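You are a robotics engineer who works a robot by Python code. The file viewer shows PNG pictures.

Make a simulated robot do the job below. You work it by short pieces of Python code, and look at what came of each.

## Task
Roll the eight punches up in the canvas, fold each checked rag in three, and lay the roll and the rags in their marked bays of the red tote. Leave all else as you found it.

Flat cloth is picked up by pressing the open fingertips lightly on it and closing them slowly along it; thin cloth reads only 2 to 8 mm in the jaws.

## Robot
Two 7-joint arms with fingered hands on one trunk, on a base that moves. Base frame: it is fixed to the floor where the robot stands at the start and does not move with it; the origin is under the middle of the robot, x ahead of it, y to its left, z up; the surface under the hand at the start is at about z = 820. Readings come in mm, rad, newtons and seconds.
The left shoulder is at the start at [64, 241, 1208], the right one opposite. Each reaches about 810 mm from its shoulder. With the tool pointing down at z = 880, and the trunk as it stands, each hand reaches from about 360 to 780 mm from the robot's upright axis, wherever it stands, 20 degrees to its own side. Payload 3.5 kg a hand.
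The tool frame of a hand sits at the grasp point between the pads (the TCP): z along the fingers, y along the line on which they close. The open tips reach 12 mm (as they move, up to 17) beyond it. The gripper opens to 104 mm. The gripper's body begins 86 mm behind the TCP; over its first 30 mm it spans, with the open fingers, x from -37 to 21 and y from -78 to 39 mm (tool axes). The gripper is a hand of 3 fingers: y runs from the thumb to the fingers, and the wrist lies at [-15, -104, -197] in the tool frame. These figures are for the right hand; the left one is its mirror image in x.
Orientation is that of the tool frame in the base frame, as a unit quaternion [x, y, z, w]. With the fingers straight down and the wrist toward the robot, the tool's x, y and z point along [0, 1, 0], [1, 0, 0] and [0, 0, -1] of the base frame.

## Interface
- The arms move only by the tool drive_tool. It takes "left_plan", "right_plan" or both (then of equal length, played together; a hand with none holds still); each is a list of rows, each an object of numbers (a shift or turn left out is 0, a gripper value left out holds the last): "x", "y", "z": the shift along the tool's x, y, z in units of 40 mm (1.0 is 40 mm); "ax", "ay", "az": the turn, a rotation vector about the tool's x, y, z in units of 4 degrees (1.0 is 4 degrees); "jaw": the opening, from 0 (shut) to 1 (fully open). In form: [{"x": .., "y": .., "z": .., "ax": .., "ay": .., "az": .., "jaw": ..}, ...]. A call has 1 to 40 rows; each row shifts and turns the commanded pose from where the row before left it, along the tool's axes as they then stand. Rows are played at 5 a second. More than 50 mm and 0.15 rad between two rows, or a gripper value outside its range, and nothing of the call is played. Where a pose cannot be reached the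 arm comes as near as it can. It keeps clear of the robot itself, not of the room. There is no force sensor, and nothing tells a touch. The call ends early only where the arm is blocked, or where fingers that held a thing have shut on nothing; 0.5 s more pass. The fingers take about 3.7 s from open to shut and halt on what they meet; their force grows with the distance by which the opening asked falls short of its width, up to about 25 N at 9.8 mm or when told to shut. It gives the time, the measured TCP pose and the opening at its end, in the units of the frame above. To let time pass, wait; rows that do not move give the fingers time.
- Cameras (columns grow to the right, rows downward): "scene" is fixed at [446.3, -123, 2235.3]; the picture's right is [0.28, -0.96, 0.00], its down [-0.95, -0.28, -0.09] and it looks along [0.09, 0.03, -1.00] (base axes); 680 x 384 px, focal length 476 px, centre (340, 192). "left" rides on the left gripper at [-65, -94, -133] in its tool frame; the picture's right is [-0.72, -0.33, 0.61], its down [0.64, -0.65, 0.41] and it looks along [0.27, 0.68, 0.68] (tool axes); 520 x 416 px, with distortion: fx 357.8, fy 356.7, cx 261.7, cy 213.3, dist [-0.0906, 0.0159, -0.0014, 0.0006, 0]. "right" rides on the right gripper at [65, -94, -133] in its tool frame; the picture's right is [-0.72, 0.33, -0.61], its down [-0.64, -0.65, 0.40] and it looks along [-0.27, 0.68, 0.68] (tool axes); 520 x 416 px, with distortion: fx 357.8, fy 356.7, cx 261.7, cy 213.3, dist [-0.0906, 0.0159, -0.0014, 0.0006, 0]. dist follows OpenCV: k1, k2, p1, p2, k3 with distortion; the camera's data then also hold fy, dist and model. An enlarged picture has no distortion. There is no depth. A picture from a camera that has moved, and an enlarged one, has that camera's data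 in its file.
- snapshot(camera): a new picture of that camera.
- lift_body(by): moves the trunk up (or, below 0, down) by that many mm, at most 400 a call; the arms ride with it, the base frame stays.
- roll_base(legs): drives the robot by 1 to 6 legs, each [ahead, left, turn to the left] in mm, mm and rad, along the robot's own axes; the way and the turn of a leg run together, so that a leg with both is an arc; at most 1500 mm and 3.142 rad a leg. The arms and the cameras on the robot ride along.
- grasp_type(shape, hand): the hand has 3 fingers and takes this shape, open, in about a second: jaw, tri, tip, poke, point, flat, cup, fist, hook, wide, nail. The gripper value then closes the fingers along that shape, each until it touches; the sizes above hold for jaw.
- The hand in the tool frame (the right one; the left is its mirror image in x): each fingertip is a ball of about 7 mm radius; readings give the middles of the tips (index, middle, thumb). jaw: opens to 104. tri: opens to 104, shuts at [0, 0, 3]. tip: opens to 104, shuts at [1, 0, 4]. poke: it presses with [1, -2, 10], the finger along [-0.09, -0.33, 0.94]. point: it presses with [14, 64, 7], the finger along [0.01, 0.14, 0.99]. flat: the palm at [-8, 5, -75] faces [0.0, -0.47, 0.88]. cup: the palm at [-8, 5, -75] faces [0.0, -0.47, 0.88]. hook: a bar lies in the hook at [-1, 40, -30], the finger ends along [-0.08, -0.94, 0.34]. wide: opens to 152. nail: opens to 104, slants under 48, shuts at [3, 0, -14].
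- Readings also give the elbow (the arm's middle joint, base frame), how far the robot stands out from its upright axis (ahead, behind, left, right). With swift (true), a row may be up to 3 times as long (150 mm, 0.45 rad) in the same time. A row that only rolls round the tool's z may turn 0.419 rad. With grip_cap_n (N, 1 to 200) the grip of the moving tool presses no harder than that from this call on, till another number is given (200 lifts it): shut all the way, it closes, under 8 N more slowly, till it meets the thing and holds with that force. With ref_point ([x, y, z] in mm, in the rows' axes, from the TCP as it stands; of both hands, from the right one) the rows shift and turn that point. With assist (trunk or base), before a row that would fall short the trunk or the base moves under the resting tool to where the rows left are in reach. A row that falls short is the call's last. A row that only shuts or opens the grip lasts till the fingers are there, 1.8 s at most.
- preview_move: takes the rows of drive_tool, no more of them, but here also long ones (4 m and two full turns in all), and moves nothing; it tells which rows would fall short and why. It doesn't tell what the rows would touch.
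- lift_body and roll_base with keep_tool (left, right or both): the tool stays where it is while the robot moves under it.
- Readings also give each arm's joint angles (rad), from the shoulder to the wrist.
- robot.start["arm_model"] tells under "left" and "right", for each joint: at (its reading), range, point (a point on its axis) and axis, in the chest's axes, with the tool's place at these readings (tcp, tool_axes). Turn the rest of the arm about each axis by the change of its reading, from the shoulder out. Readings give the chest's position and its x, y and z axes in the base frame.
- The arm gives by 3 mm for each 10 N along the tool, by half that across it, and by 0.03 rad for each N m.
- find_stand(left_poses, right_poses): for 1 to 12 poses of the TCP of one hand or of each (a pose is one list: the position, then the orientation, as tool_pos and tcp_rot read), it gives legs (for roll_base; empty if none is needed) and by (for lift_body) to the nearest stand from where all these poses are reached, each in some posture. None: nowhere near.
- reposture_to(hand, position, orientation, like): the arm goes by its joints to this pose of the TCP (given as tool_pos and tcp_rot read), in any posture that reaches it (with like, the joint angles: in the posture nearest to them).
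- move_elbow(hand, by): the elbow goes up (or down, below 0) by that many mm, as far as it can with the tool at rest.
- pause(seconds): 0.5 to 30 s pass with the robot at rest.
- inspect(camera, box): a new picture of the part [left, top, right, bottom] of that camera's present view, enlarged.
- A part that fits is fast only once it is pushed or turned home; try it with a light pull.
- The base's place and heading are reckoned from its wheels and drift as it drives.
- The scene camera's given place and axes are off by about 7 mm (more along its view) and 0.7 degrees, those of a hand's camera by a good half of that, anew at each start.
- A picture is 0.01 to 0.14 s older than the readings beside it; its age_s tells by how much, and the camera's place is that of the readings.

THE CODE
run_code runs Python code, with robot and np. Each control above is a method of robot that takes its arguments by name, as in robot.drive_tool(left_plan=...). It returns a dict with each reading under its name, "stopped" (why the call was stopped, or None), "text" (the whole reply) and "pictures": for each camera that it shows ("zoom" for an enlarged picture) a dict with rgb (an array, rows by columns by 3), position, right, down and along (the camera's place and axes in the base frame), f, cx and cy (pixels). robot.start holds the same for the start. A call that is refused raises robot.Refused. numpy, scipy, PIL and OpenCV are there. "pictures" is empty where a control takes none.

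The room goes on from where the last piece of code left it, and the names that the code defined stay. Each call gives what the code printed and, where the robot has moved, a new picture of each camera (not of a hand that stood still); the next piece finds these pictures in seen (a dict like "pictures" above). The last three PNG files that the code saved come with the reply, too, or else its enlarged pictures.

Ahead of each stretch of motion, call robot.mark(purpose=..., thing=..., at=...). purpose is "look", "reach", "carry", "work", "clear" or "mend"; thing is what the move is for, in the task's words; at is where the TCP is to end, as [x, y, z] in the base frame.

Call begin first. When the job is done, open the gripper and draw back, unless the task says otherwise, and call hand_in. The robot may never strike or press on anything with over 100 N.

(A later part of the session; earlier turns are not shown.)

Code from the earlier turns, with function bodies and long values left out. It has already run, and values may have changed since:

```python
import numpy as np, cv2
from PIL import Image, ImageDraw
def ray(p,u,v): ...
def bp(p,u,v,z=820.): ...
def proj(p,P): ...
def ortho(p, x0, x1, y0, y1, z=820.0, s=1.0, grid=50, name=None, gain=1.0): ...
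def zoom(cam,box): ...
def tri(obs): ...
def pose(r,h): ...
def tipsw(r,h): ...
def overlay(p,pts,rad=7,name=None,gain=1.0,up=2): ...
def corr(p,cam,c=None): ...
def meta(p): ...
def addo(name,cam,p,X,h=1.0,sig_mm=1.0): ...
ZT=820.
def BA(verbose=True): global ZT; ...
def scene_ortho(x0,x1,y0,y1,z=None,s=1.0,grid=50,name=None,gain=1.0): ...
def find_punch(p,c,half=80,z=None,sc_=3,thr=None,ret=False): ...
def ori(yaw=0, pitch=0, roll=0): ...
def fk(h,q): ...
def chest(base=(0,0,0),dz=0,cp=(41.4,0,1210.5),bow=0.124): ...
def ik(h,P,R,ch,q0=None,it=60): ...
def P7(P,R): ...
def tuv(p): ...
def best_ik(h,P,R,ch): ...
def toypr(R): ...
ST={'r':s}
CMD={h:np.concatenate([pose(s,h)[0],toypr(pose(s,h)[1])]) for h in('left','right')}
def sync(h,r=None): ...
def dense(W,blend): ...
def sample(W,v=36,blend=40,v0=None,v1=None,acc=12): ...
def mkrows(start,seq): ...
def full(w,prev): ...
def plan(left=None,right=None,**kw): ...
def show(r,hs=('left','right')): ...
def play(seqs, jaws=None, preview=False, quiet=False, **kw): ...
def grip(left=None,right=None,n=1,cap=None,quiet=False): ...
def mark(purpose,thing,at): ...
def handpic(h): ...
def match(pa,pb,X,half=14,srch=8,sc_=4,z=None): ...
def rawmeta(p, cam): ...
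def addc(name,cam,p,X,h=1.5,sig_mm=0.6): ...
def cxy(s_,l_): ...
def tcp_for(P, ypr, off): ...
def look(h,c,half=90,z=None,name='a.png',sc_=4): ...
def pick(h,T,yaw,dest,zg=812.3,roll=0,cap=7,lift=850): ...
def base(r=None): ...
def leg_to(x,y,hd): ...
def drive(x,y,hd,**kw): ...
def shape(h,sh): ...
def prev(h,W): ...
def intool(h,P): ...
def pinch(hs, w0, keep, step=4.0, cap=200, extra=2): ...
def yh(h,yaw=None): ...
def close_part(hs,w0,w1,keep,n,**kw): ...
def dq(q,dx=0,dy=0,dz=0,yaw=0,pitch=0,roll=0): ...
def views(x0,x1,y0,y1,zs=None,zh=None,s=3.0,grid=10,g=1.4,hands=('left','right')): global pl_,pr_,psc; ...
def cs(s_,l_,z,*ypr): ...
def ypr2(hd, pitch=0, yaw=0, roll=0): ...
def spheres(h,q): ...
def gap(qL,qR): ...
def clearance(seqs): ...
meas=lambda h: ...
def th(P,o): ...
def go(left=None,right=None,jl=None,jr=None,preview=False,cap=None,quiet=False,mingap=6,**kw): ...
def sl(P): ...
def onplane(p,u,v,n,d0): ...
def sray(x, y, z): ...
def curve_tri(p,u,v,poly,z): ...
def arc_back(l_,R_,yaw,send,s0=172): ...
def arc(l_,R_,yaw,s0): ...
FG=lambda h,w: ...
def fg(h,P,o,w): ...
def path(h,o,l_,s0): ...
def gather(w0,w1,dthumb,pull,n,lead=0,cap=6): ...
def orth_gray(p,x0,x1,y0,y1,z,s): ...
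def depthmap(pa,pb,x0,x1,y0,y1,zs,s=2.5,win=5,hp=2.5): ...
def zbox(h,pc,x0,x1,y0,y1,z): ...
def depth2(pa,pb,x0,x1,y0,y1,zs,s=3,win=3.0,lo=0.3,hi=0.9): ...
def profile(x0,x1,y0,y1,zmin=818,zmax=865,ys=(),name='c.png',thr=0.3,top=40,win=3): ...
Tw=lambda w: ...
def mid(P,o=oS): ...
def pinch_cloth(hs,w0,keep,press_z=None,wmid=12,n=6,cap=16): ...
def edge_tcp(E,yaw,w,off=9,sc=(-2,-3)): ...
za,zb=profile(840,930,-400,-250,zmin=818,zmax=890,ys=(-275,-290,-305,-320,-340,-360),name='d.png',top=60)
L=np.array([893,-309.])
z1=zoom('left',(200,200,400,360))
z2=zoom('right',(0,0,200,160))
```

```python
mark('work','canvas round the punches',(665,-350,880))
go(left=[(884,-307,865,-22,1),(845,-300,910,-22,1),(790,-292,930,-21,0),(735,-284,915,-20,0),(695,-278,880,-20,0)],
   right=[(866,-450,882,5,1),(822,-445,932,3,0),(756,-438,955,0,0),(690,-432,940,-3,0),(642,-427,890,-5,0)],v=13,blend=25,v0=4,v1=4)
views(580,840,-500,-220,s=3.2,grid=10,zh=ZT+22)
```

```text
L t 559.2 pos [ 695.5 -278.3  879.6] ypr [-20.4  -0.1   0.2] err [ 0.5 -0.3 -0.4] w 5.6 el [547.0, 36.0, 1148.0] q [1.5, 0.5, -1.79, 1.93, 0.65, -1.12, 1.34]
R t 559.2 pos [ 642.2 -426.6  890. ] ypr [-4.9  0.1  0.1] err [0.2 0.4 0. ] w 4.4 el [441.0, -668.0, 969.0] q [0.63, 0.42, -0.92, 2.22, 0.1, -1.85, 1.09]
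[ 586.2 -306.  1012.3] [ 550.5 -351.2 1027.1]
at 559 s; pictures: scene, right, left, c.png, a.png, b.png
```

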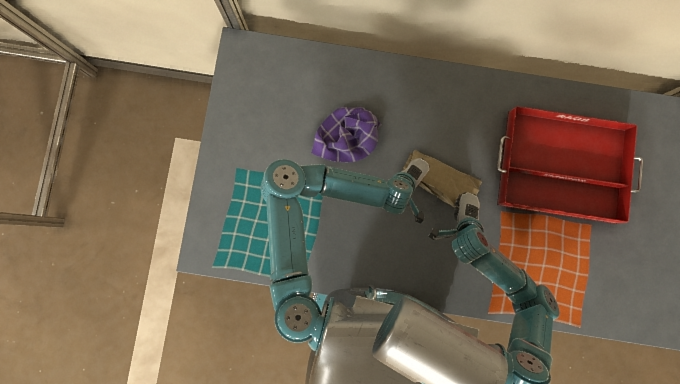

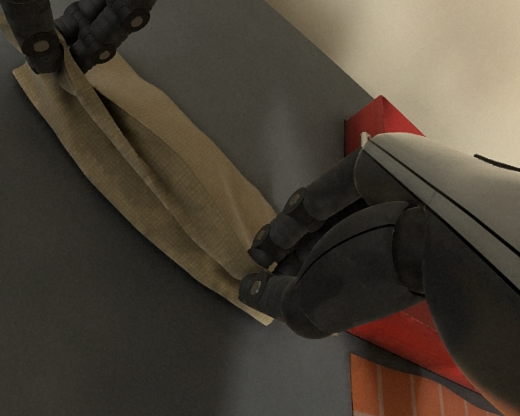

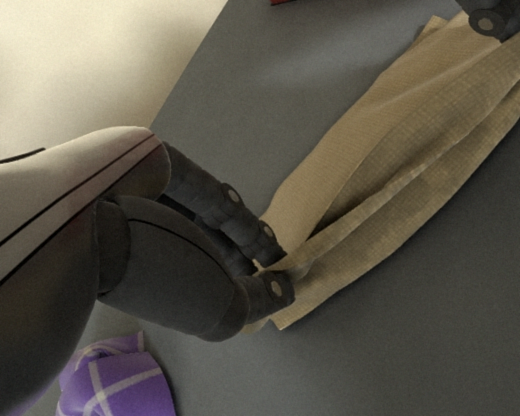

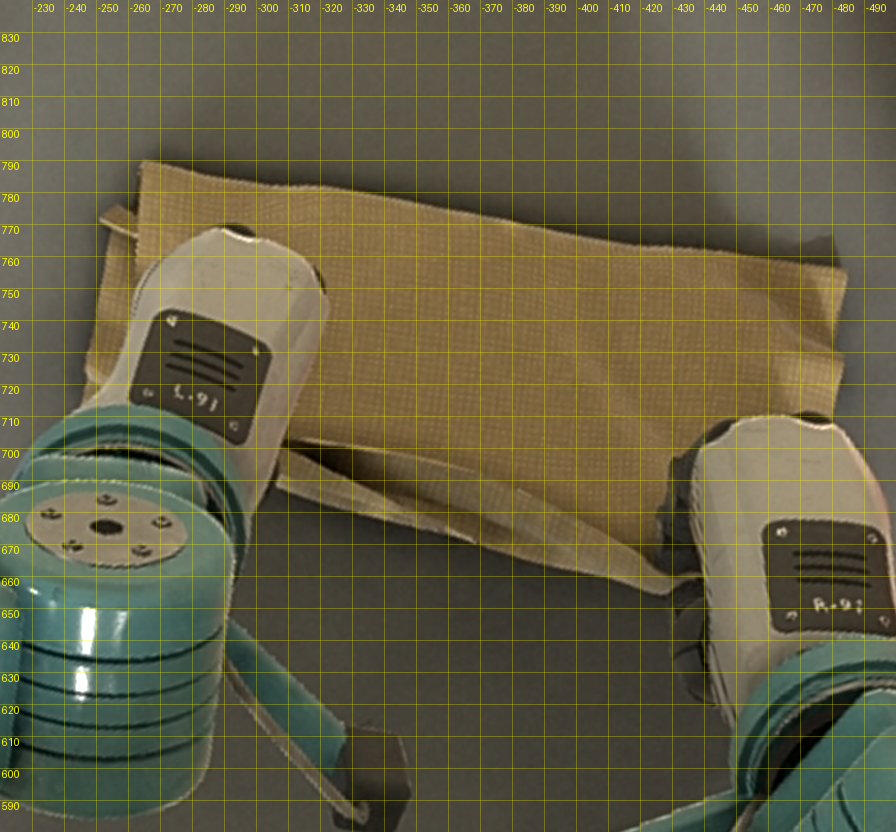

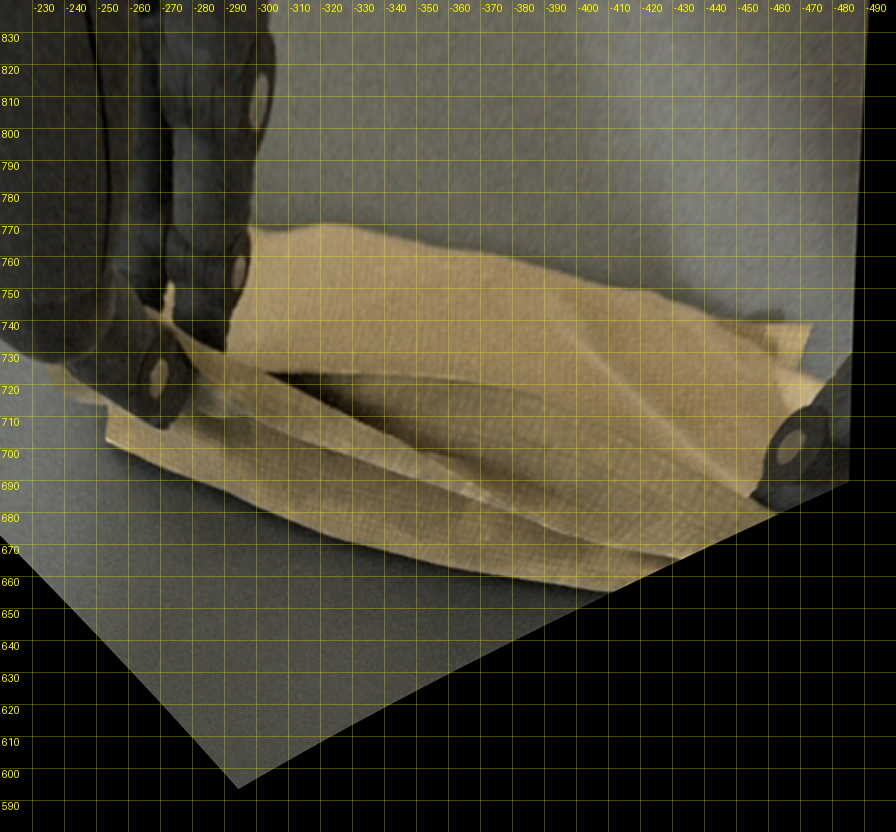

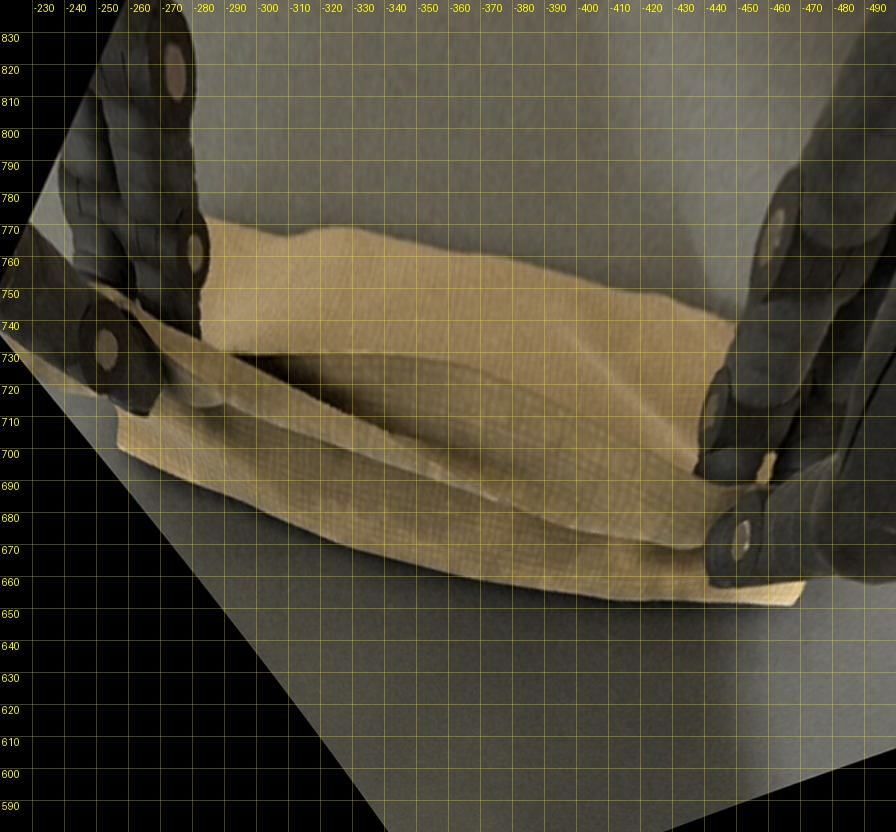

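```python
mark('work','canvas round the punches',(638,-348,848))
go(left=[(678,-275,862,-19,0,0),(662,-272,846,-18,0,0)],right=[(622,-424,866,-5,0,0),(608,-421,844,-5,0,0)],v=7,blend=10,v0=3,v1=2)
views(580,840,-500,-220,s=3.2,grid=10,zh=ZT+22)
za,zb=profile(600,800,-420,-290,zmin=818,zmax=870,ys=(-310,-330,-350,-370,-390,-410),name='d.png',top=45)
```

```text
L t 561.4 pos [ 662.  -272.2  846.5] ypr [-18.2  -0.    0.2] err [ 0.  -0.2  0.5] w 5.6 el [537.0, 42.0, 1121.0] q [1.4, 0.52, -1.82, 2.0, 0.49, -1.18, 1.45]
R t 561.4 pos [ 608.6 -420.9  843.8] ypr [-5.1  0.2  0. ] err [ 0.6  0.1 -0.2] w 4.4 el [407.0, -674.0, 953.0] q [0.51, 0.44, -1.02, 2.22, -0.03, -1.77, 1.15]
[ 553.6 -303.9  978.9] [ 516.6 -345.3  980.5]
-310 645:18 650:24 655:24 660:24 665:24 680:16 685:17 690:18 695:18 700:19 705:19 710:20 715:21 720:21 725:21 730:21 735:14 740:14 745:18 750:12 755:16 760:14 765:14 770:13 785:31
-330 630:42 635:21 640:20 645:16 650:18 655:29 660:28 665:31 670:16 675:17 680:18 685:19 690:20 695:21 700:22 705:24 710:24 715:23 720:15 725:16 730:15 735:19 740:19 745:18 750:17 755:17 760:17 765:17 770:0 775:-0 780:-0 795:39
-350 630:18 635:17 640:17 645:23 650:31 655:29 660:29 665:47 670:33 675:17 680:18 685:20 690:21 695:23 700:23 705:24 710:24 715:15 720:21 725:21 730:20 735:19 740:19 745:12 750:11 755:19 760:17 765:15 780:41 790:12 795:24
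-370 625:14 630:14 635:38 640:33 645:28 650:29 655:30 660:31 665:17 670:17 675:19 680:20 685:21 690:23 695:23 700:23 705:34 710:21 715:14 720:14 725:20 730:12 735:12 740:18 745:17 750:17 755:17 760:16 780:13
-390 610:46 615:42 620:38 625:31 630:24 635:26 640:19 645:14 650:14 655:14 660:17 665:17 670:19 675:20 680:22 685:23 690:23 695:22 700:35 705:35 710:24 715:24 720:24 725:18 730:17 735:22 740:22 745:21 750:19 755:17 760:15 775:43 790:10 795:35
-410 620:23 625:17 630:16 635:10 640:12 645:43 650:42 655:15 660:17 665:1 670:19 675:20 680:5 685:6 690:31 695:9 700:14 705:13 710:12 715:12 720:17 725:10 730:21 735:21 740:19 745:18 750:16 755:6 760:26 770:31 775:17
at 563 s; pictures: scene, right, left, a.png, b.png, d.png
```

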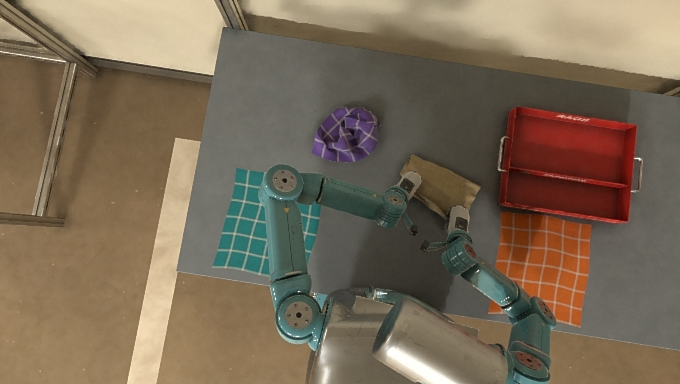

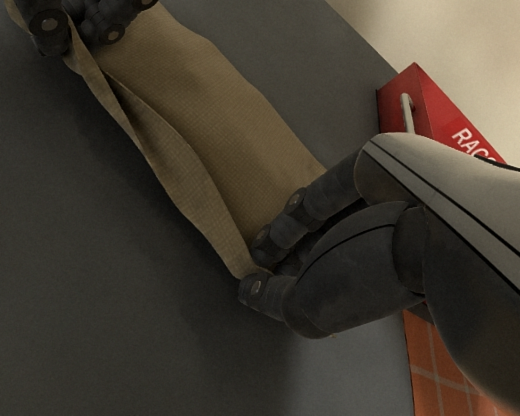

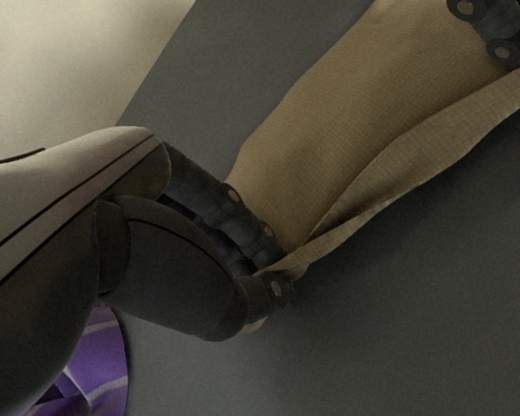

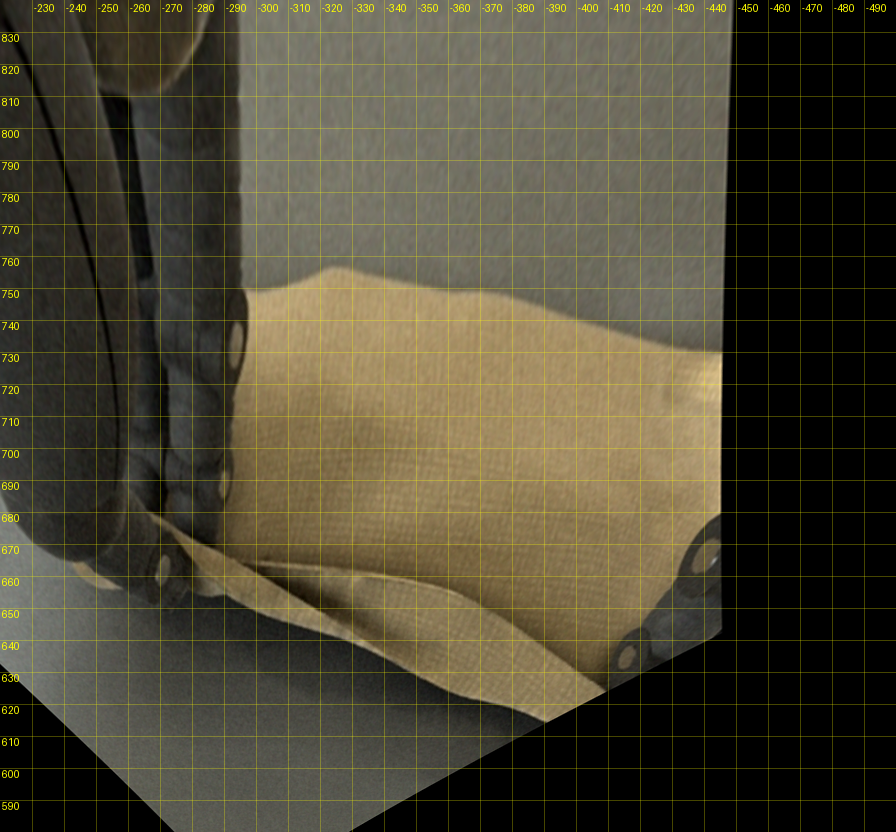

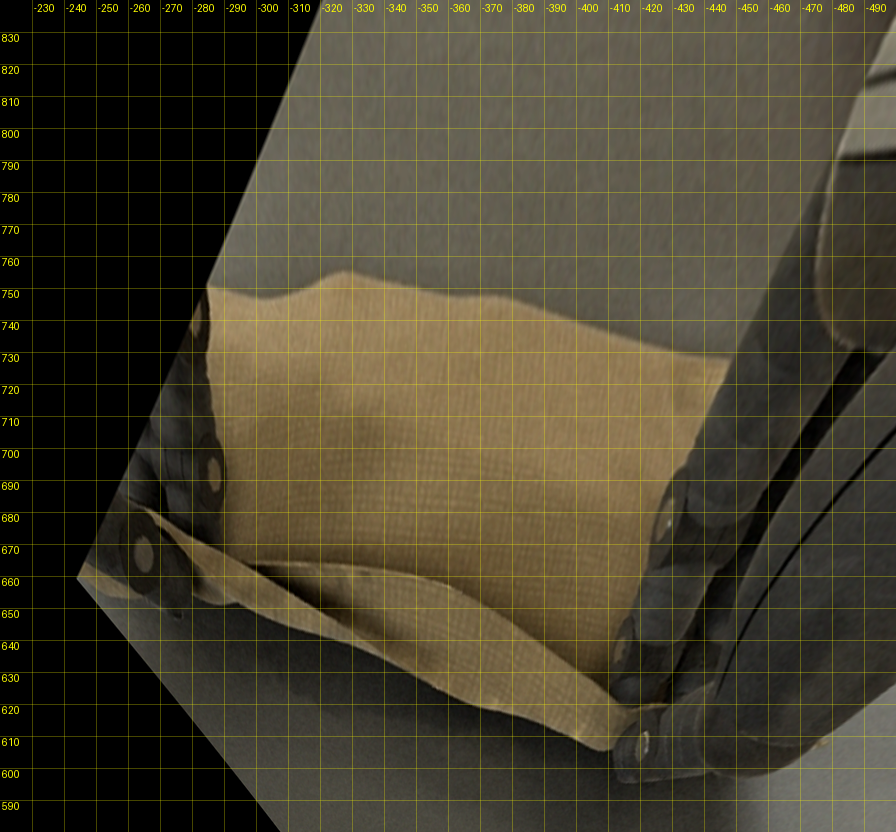

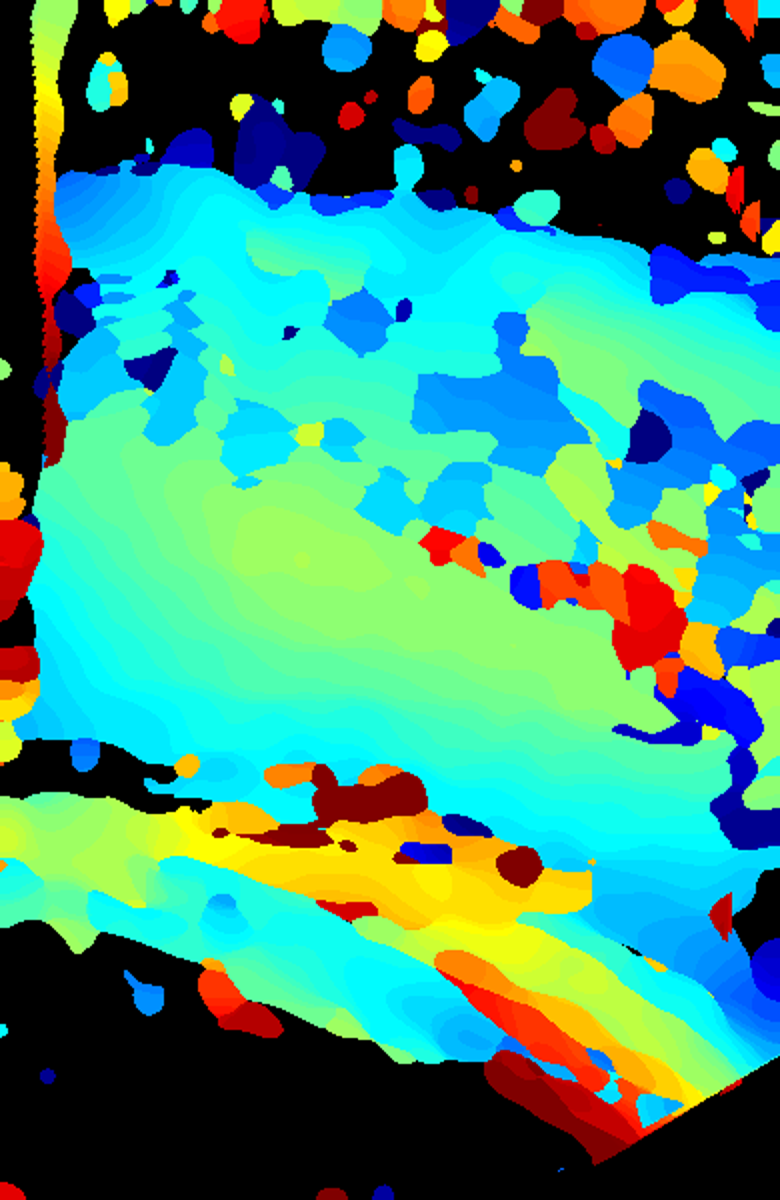

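```python
mark('clear','canvas far edge',(590,-340,885))
ql,qr=CMD['left'].copy(),CMD['right'].copy()
close_part(['left','right'],5,24,{'left':1,'right':1},2,quiet=True)
ql,qr=CMD['left'].copy(),CMD['right'].copy()
dl=np.array([np.cos(np.radians(-15)),np.sin(np.radians(-15))]); dr=np.array([np.cos(np.radians(-12)),np.sin(np.radians(-12))])
WL=[dq(ql,*(-dl*18),-7),dq(ql,*(-dl*52),-8),dq(ql,*(-dl*58),14),(600,-235,890,-18,0,0)]
WR=[dq(qr,*(-dr*12),-5),dq(qr,*(-dr*26),-6),dq(qr,*(-dr*26),16),(610,-440,890,-5,0,0)]
go(left=WL,right=WR,v=10,blend=8,v0=4,v1=6)
views(560,820,-500,-210,s=3.2,grid=10,zh=ZT+12)
```

```text
[[-6.0, 19.9, 3.8], [10.9, 19.6, 4.4], [0.3, -20.0, 3.9]]
[[6.0, 20.2, 3.7], [-11.0, 18.9, 4.4], [0.0, -21.0, 3.4]]
L t 566.7 pos [ 600.  -234.9  890.1] ypr [-18.2  -0.    0.2] err [0.  0.1 0.1] w 22.6 el [516.0, 86.0, 1142.0] q [1.45, 0.69, -1.83, 2.35, 0.49, -1.34, 1.52]
R t 566.7 pos [ 610.4 -440.4  889.8] ypr [-4.9 -0.   0. ] err [ 0.4 -0.4 -0.2] w 24.8 el [420.0, -682.0, 963.0] q [0.56, 0.47, -0.92, 2.34, 0.07, -1.89, 1.1]
[ 491.7 -266.3 1022.7] [ 518.9 -364.7 1026.9]
at 567 s; pictures: scene, right, left, c.png, a.png, b.png
```

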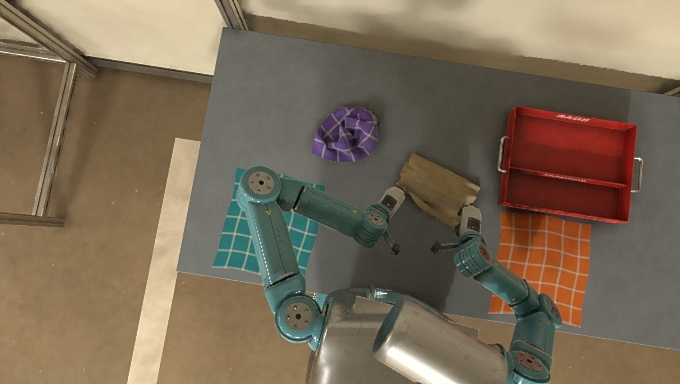

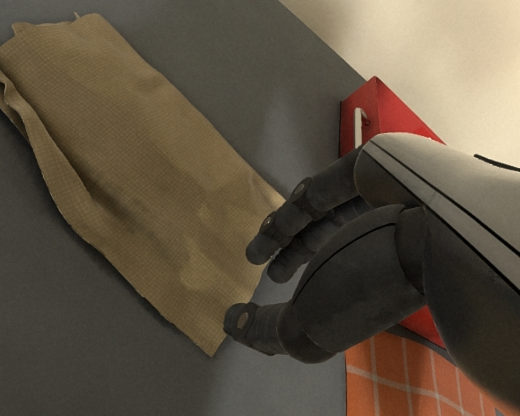

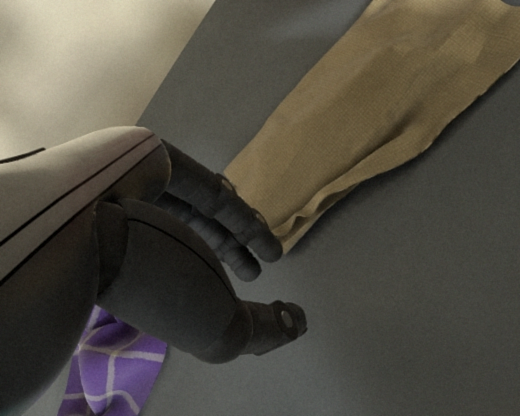

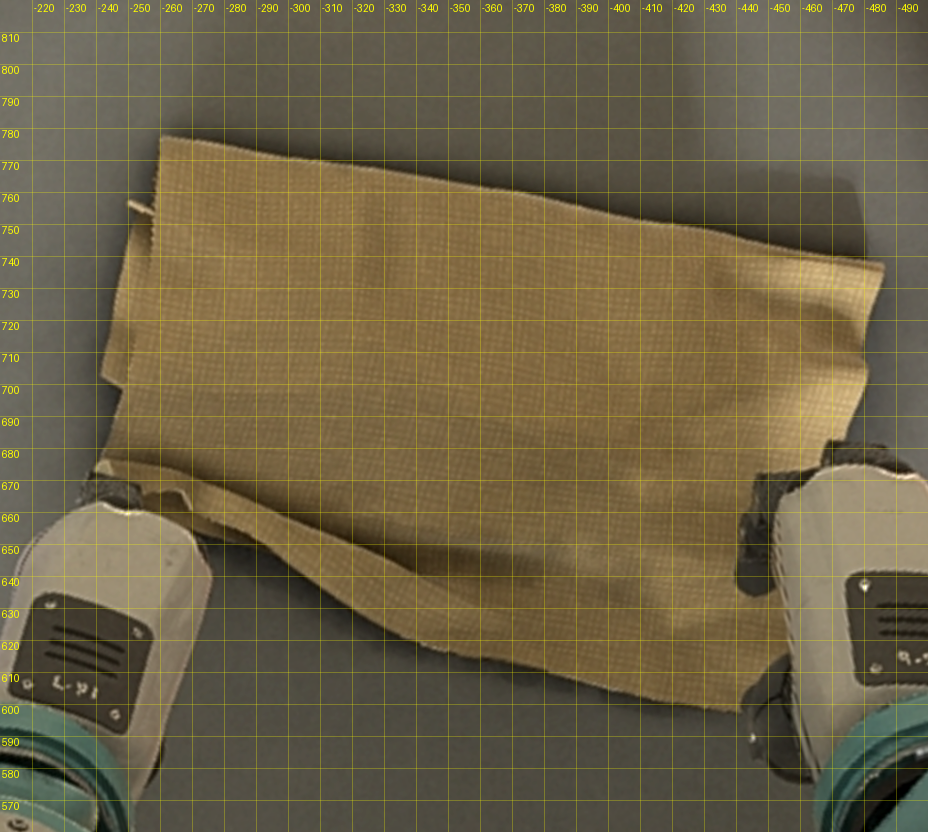

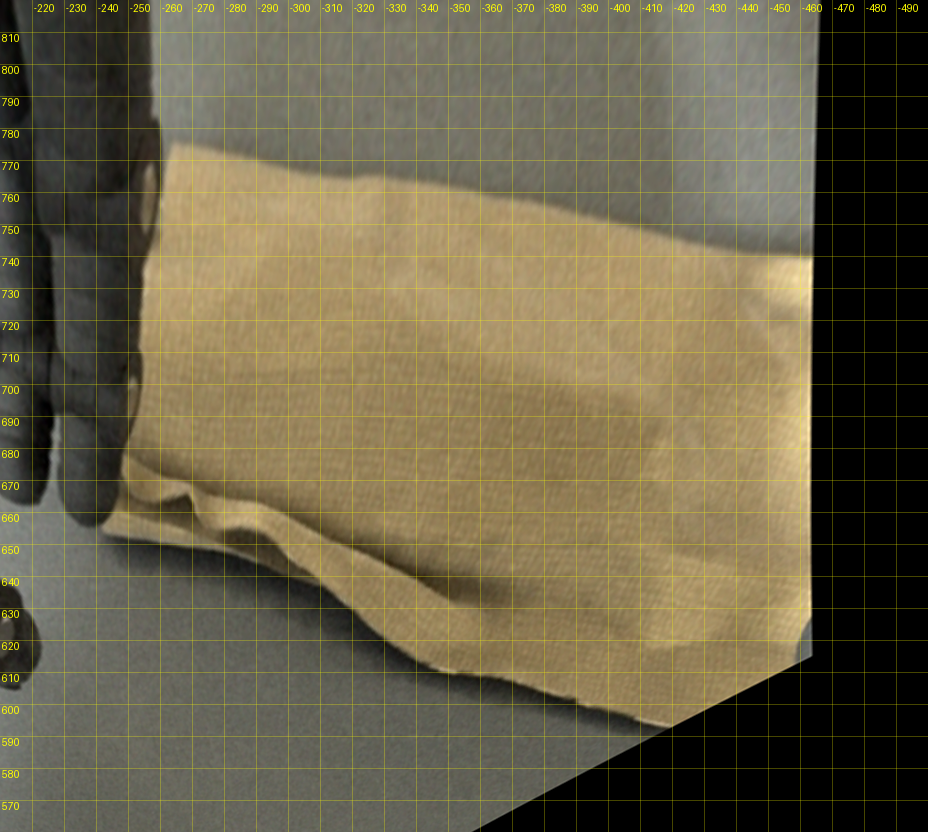

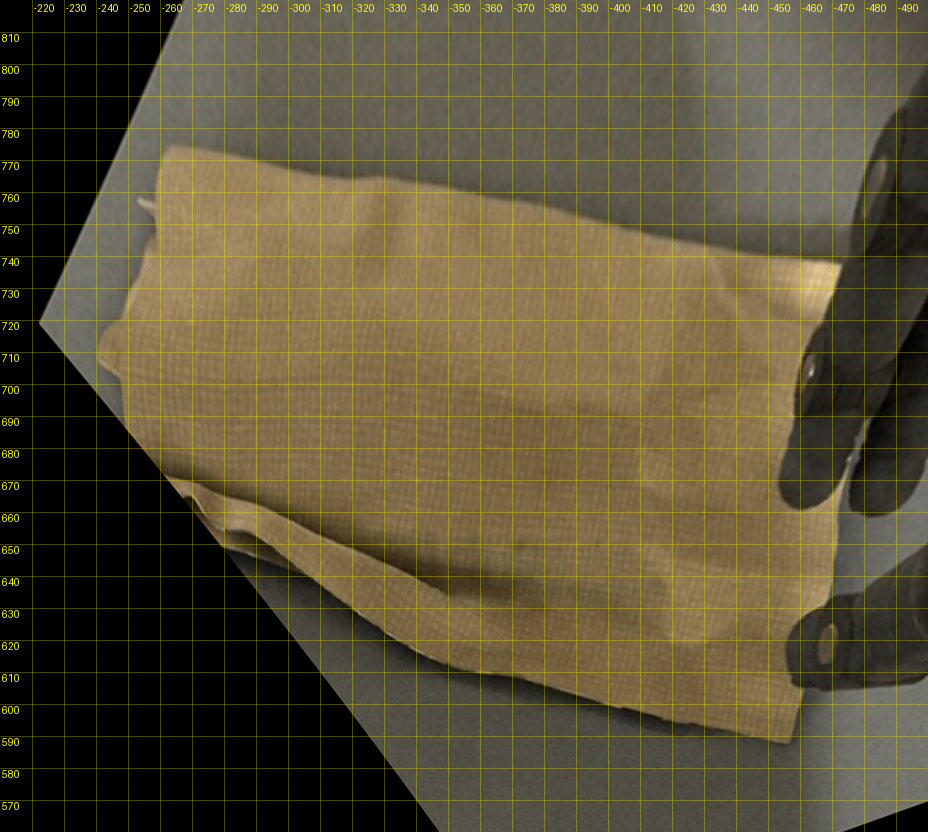

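```python
za,zb=profile(590,790,-450,-270,zmin=818,zmax=855,ys=(-290,-310,-330,-350,-370,-390,-410,-430),name='d.png',top=30,win=4)
z1=zoom('left',(240,120,440,290)); Image.fromarray(np.clip(z1['rgb']*1.6,0,255).astype(np.uint8)).save('a.png')
z2=zoom('right',(0,0,160,260)); Image.fromarray(np.clip(z2['rgb']*1.8,0,255).astype(np.uint8)).save('b.png')
```

```text
-290 640:33 650:14 655:14 660:13 665:12 675:13 680:15 685:15 690:24 695:24 700:24 705:21 710:22 715:23 720:23 725:23 730:7 735:7 740:7 745:7 765:10 770:10 775:10
-310 635:12 640:12 645:13 650:12 655:12 665:8 670:8 675:14 680:18 690:25 695:26 700:26 705:26 710:27 715:24 720:24 725:23 730:4 735:4 740:4 745:-2 750:3 760:11 765:10 770:10 775:9
-330 620:7 625:7 640:10 645:11 675:14 680:21 685:25 690:24 695:29 700:25 705:25 710:25 715:10 720:10 725:10 755:13 760:13 765:10 770:10 775:8
-350 605:5 610:5 615:3 620:3 635:-2 665:16 670:-2 690:24 695:25 700:25 705:20 710:8 715:9 720:8 725:19 730:19 735:18 750:15 755:11 760:11 765:11 770:11
-370 605:7 610:6 615:5 640:4 645:4 650:28 655:18 660:19 665:19 670:0 675:3 680:5 685:25 690:25 695:14 710:2 715:2 720:2 725:25 730:24 735:16 740:15 745:14 750:14 755:14 760:12 765:11
-390 600:4 605:4 610:4 615:3 620:3 625:3 630:3 635:4 640:33 645:33 650:19 655:19 660:21 675:6 680:7 685:6 700:30 705:4 710:4 715:17 720:17 725:16 730:16 735:15 740:15 745:14 750:14 755:12 760:-0
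-410 600:2 605:1 610:5 615:5 620:4 625:5 640:18 645:19 650:20 655:20 660:5 665:6 670:7 685:34 690:26 695:25 700:25 710:19 715:19 720:18 725:18 730:17 735:17 740:16 745:14 750:13 755:13
-430 595:2 600:3 605:3 610:17 615:4 620:4 625:4 630:7 640:14 690:20 695:20 700:20 705:20 710:20 715:20 720:-1 725:10 730:3 735:3 740:3 745:9 750:9
at 567 s; pictures: d.png, a.png, b.png
```

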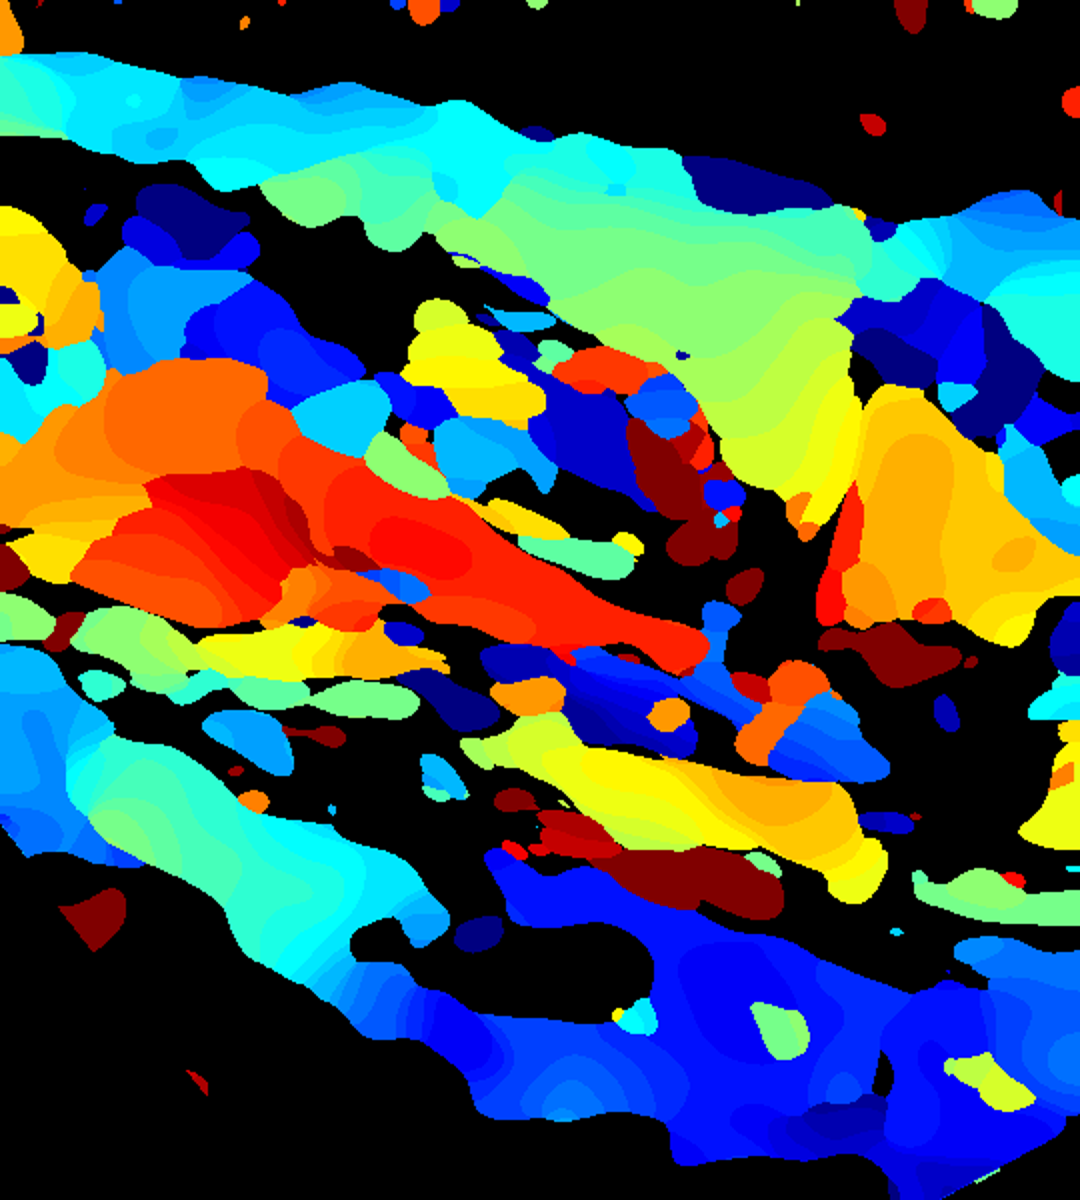

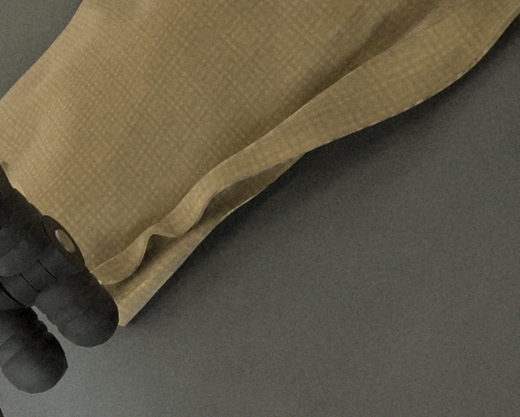

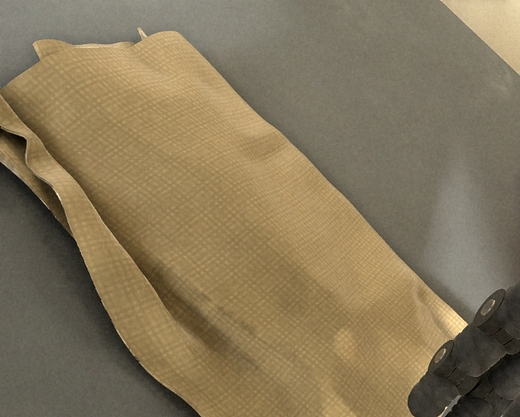

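```python
mark('work','roll',(707.5,-366.5,832))
go(right=[(680,-390,885,-11,3,0),(707.5,-366.5,868,-13,4,0),(707.5,-366.5,832)],left=[(600,-215,892,-22,0,0),(600,-200,893,-25,0,0),(600,-198,893,-25,0,0)],jr=104,v=14,blend=12,v1=3)
print(tipsw(ST['r'],'right'))
views(560,820,-500,-210,s=3.2,grid=10,zh=ZT+12)
```

```text
L t 569.5 pos [ 599.8 -198.5  892.7] ypr [-24.8   0.1   0.2] err [-0.2 -0.5 -0.3] w 22.6 el [482.0, 129.0, 1157.0] q [1.48, 0.87, -1.86, 2.39, 0.5, -1.15, 1.33]
R t 569.5 pos [ 707.9 -366.4  833.1] ypr [-12.9   3.7   0.1] err [0.4 0.1 1.1] w 96.0 el [460.1, -596.0, 964.0] q [0.69, 0.18, -1.03, 1.75, -0.1, -1.66, 1.22]
[[ 766.9 -373.9  833.8]
 [ 763.  -390.1  833.4]
 [ 649.6 -353.5  828.2]]
[ 488.4 -217.3 1025. ] [ 618.8 -277.4  963.5]
at 570 s; pictures: scene, right, left, c.png, a.png, b.png
```

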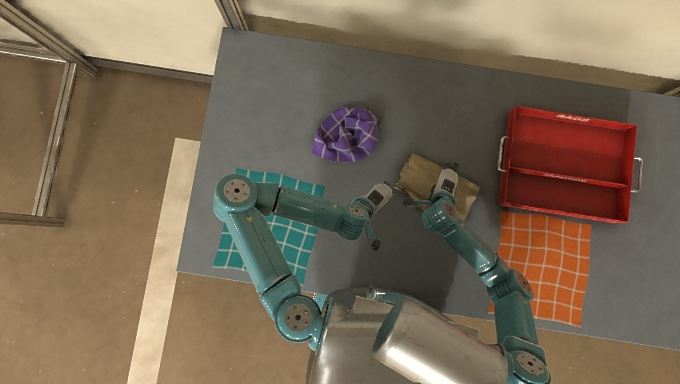

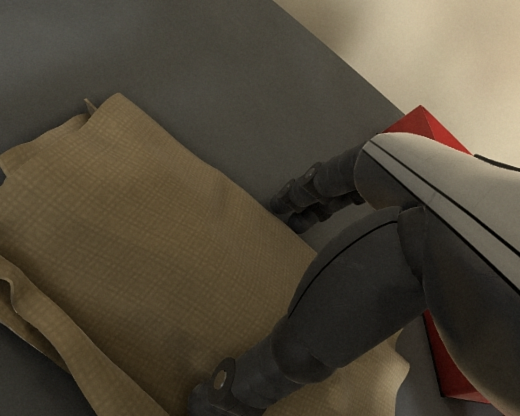

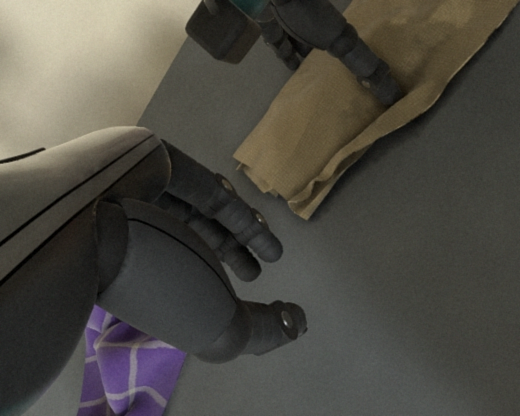

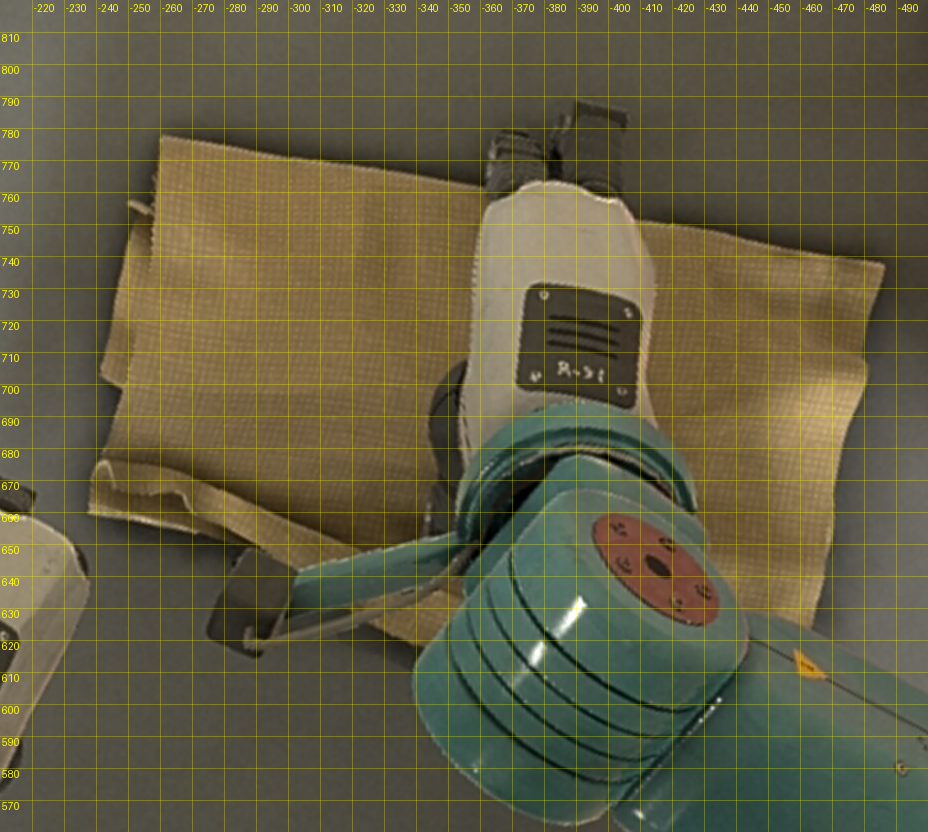

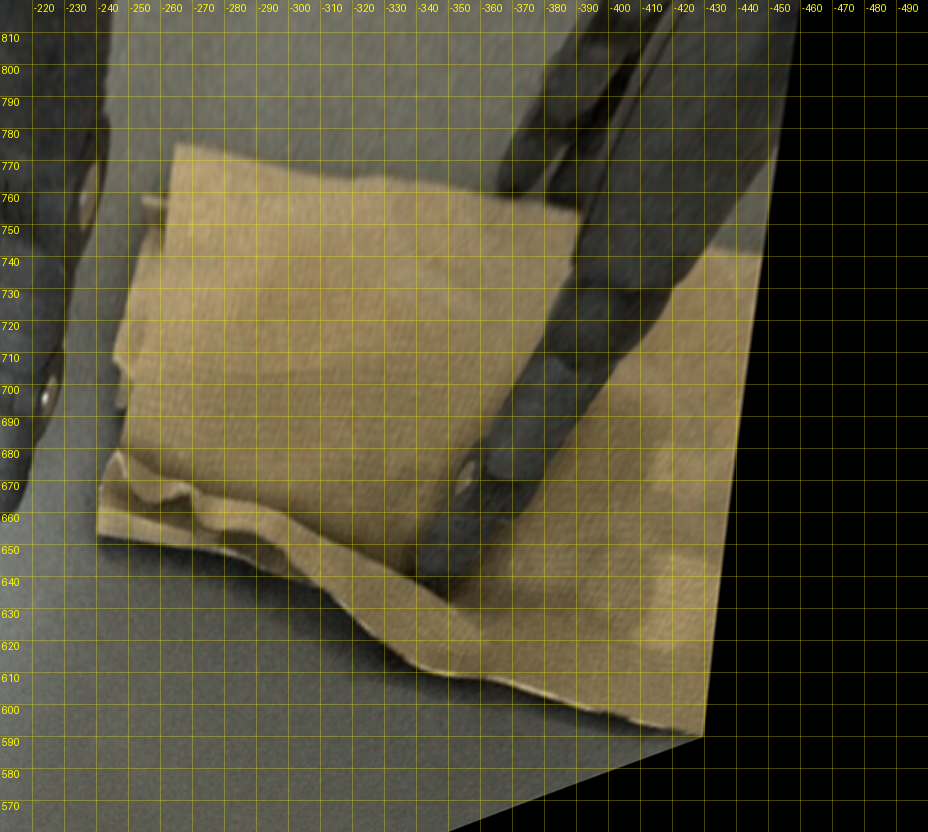

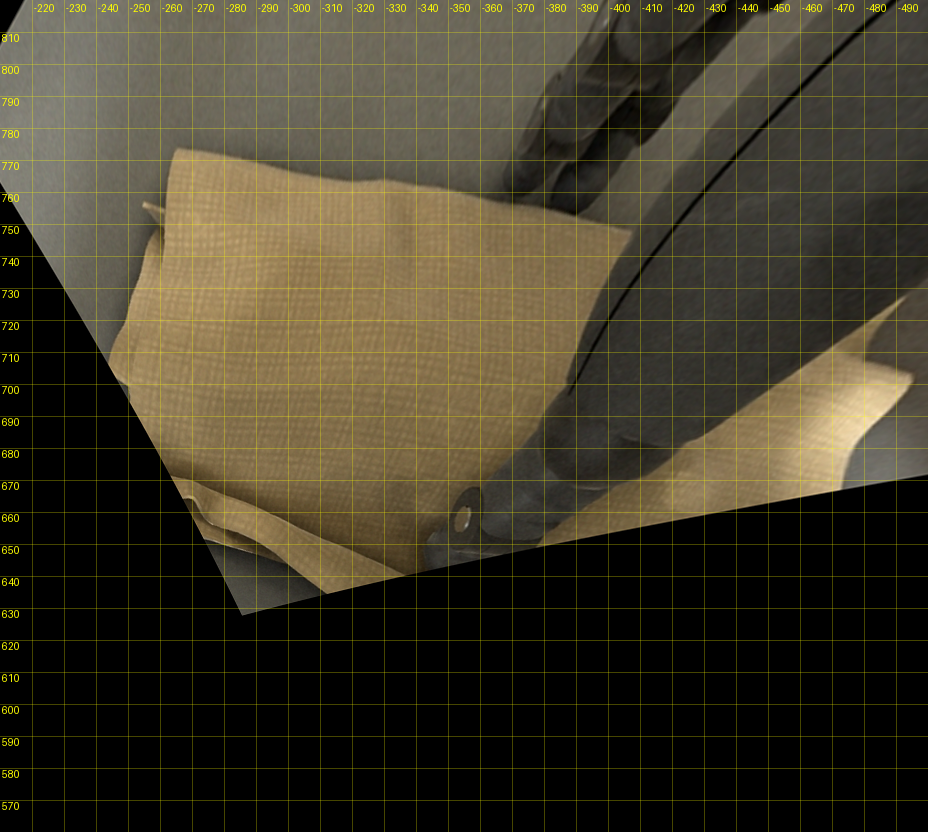

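```python
close_part(['right'],104,72,{'right':-0.4},8,grip_cap_n=20)
r=grip(right=0,cap=16); print(r['right_fingertips'],tipsw(r,'right'))
views(560,820,-500,-210,s=3.2,grid=10,zh=ZT+15)
```

```text
R t 579.8 pos [ 701.6 -365.1  834.1] ypr [-13.    3.6   0.1] err [ 0.3 -0.   2.1] w 74.0 el [458.0, -596.0, 962.0] q [0.68, 0.18, -1.03, 1.77, -0.1, -1.68, 1.22]
[[6.6, 42.9, 3.6], [-11.2, 42.7, 4.0], [0.4, -48.2, 1.7]]
R t 580.6 pos [ 701.6 -365.   834.5] ypr [-13.    3.7   0.1] err [0.3 0.1 2.5] w 47.4 el [458.0, -596.0, 962.0] q [0.68, 0.18, -1.03, 1.77, -0.11, -1.68, 1.22]
[[6.6, 31.4, 4.1], [-11.7, 32.2, 3.2], [0.2, -27.4, 2.0]] [[ 733.9 -365.7  832.5]
 [ 730.5 -383.7  833.4]
 [ 675.1 -358.7  830.7]]
[ 488.5 -217.  1025.6] [ 612.6 -275.7  964.6]
at 581 s; pictures: scene, right, c.png, a.png, b.png
```

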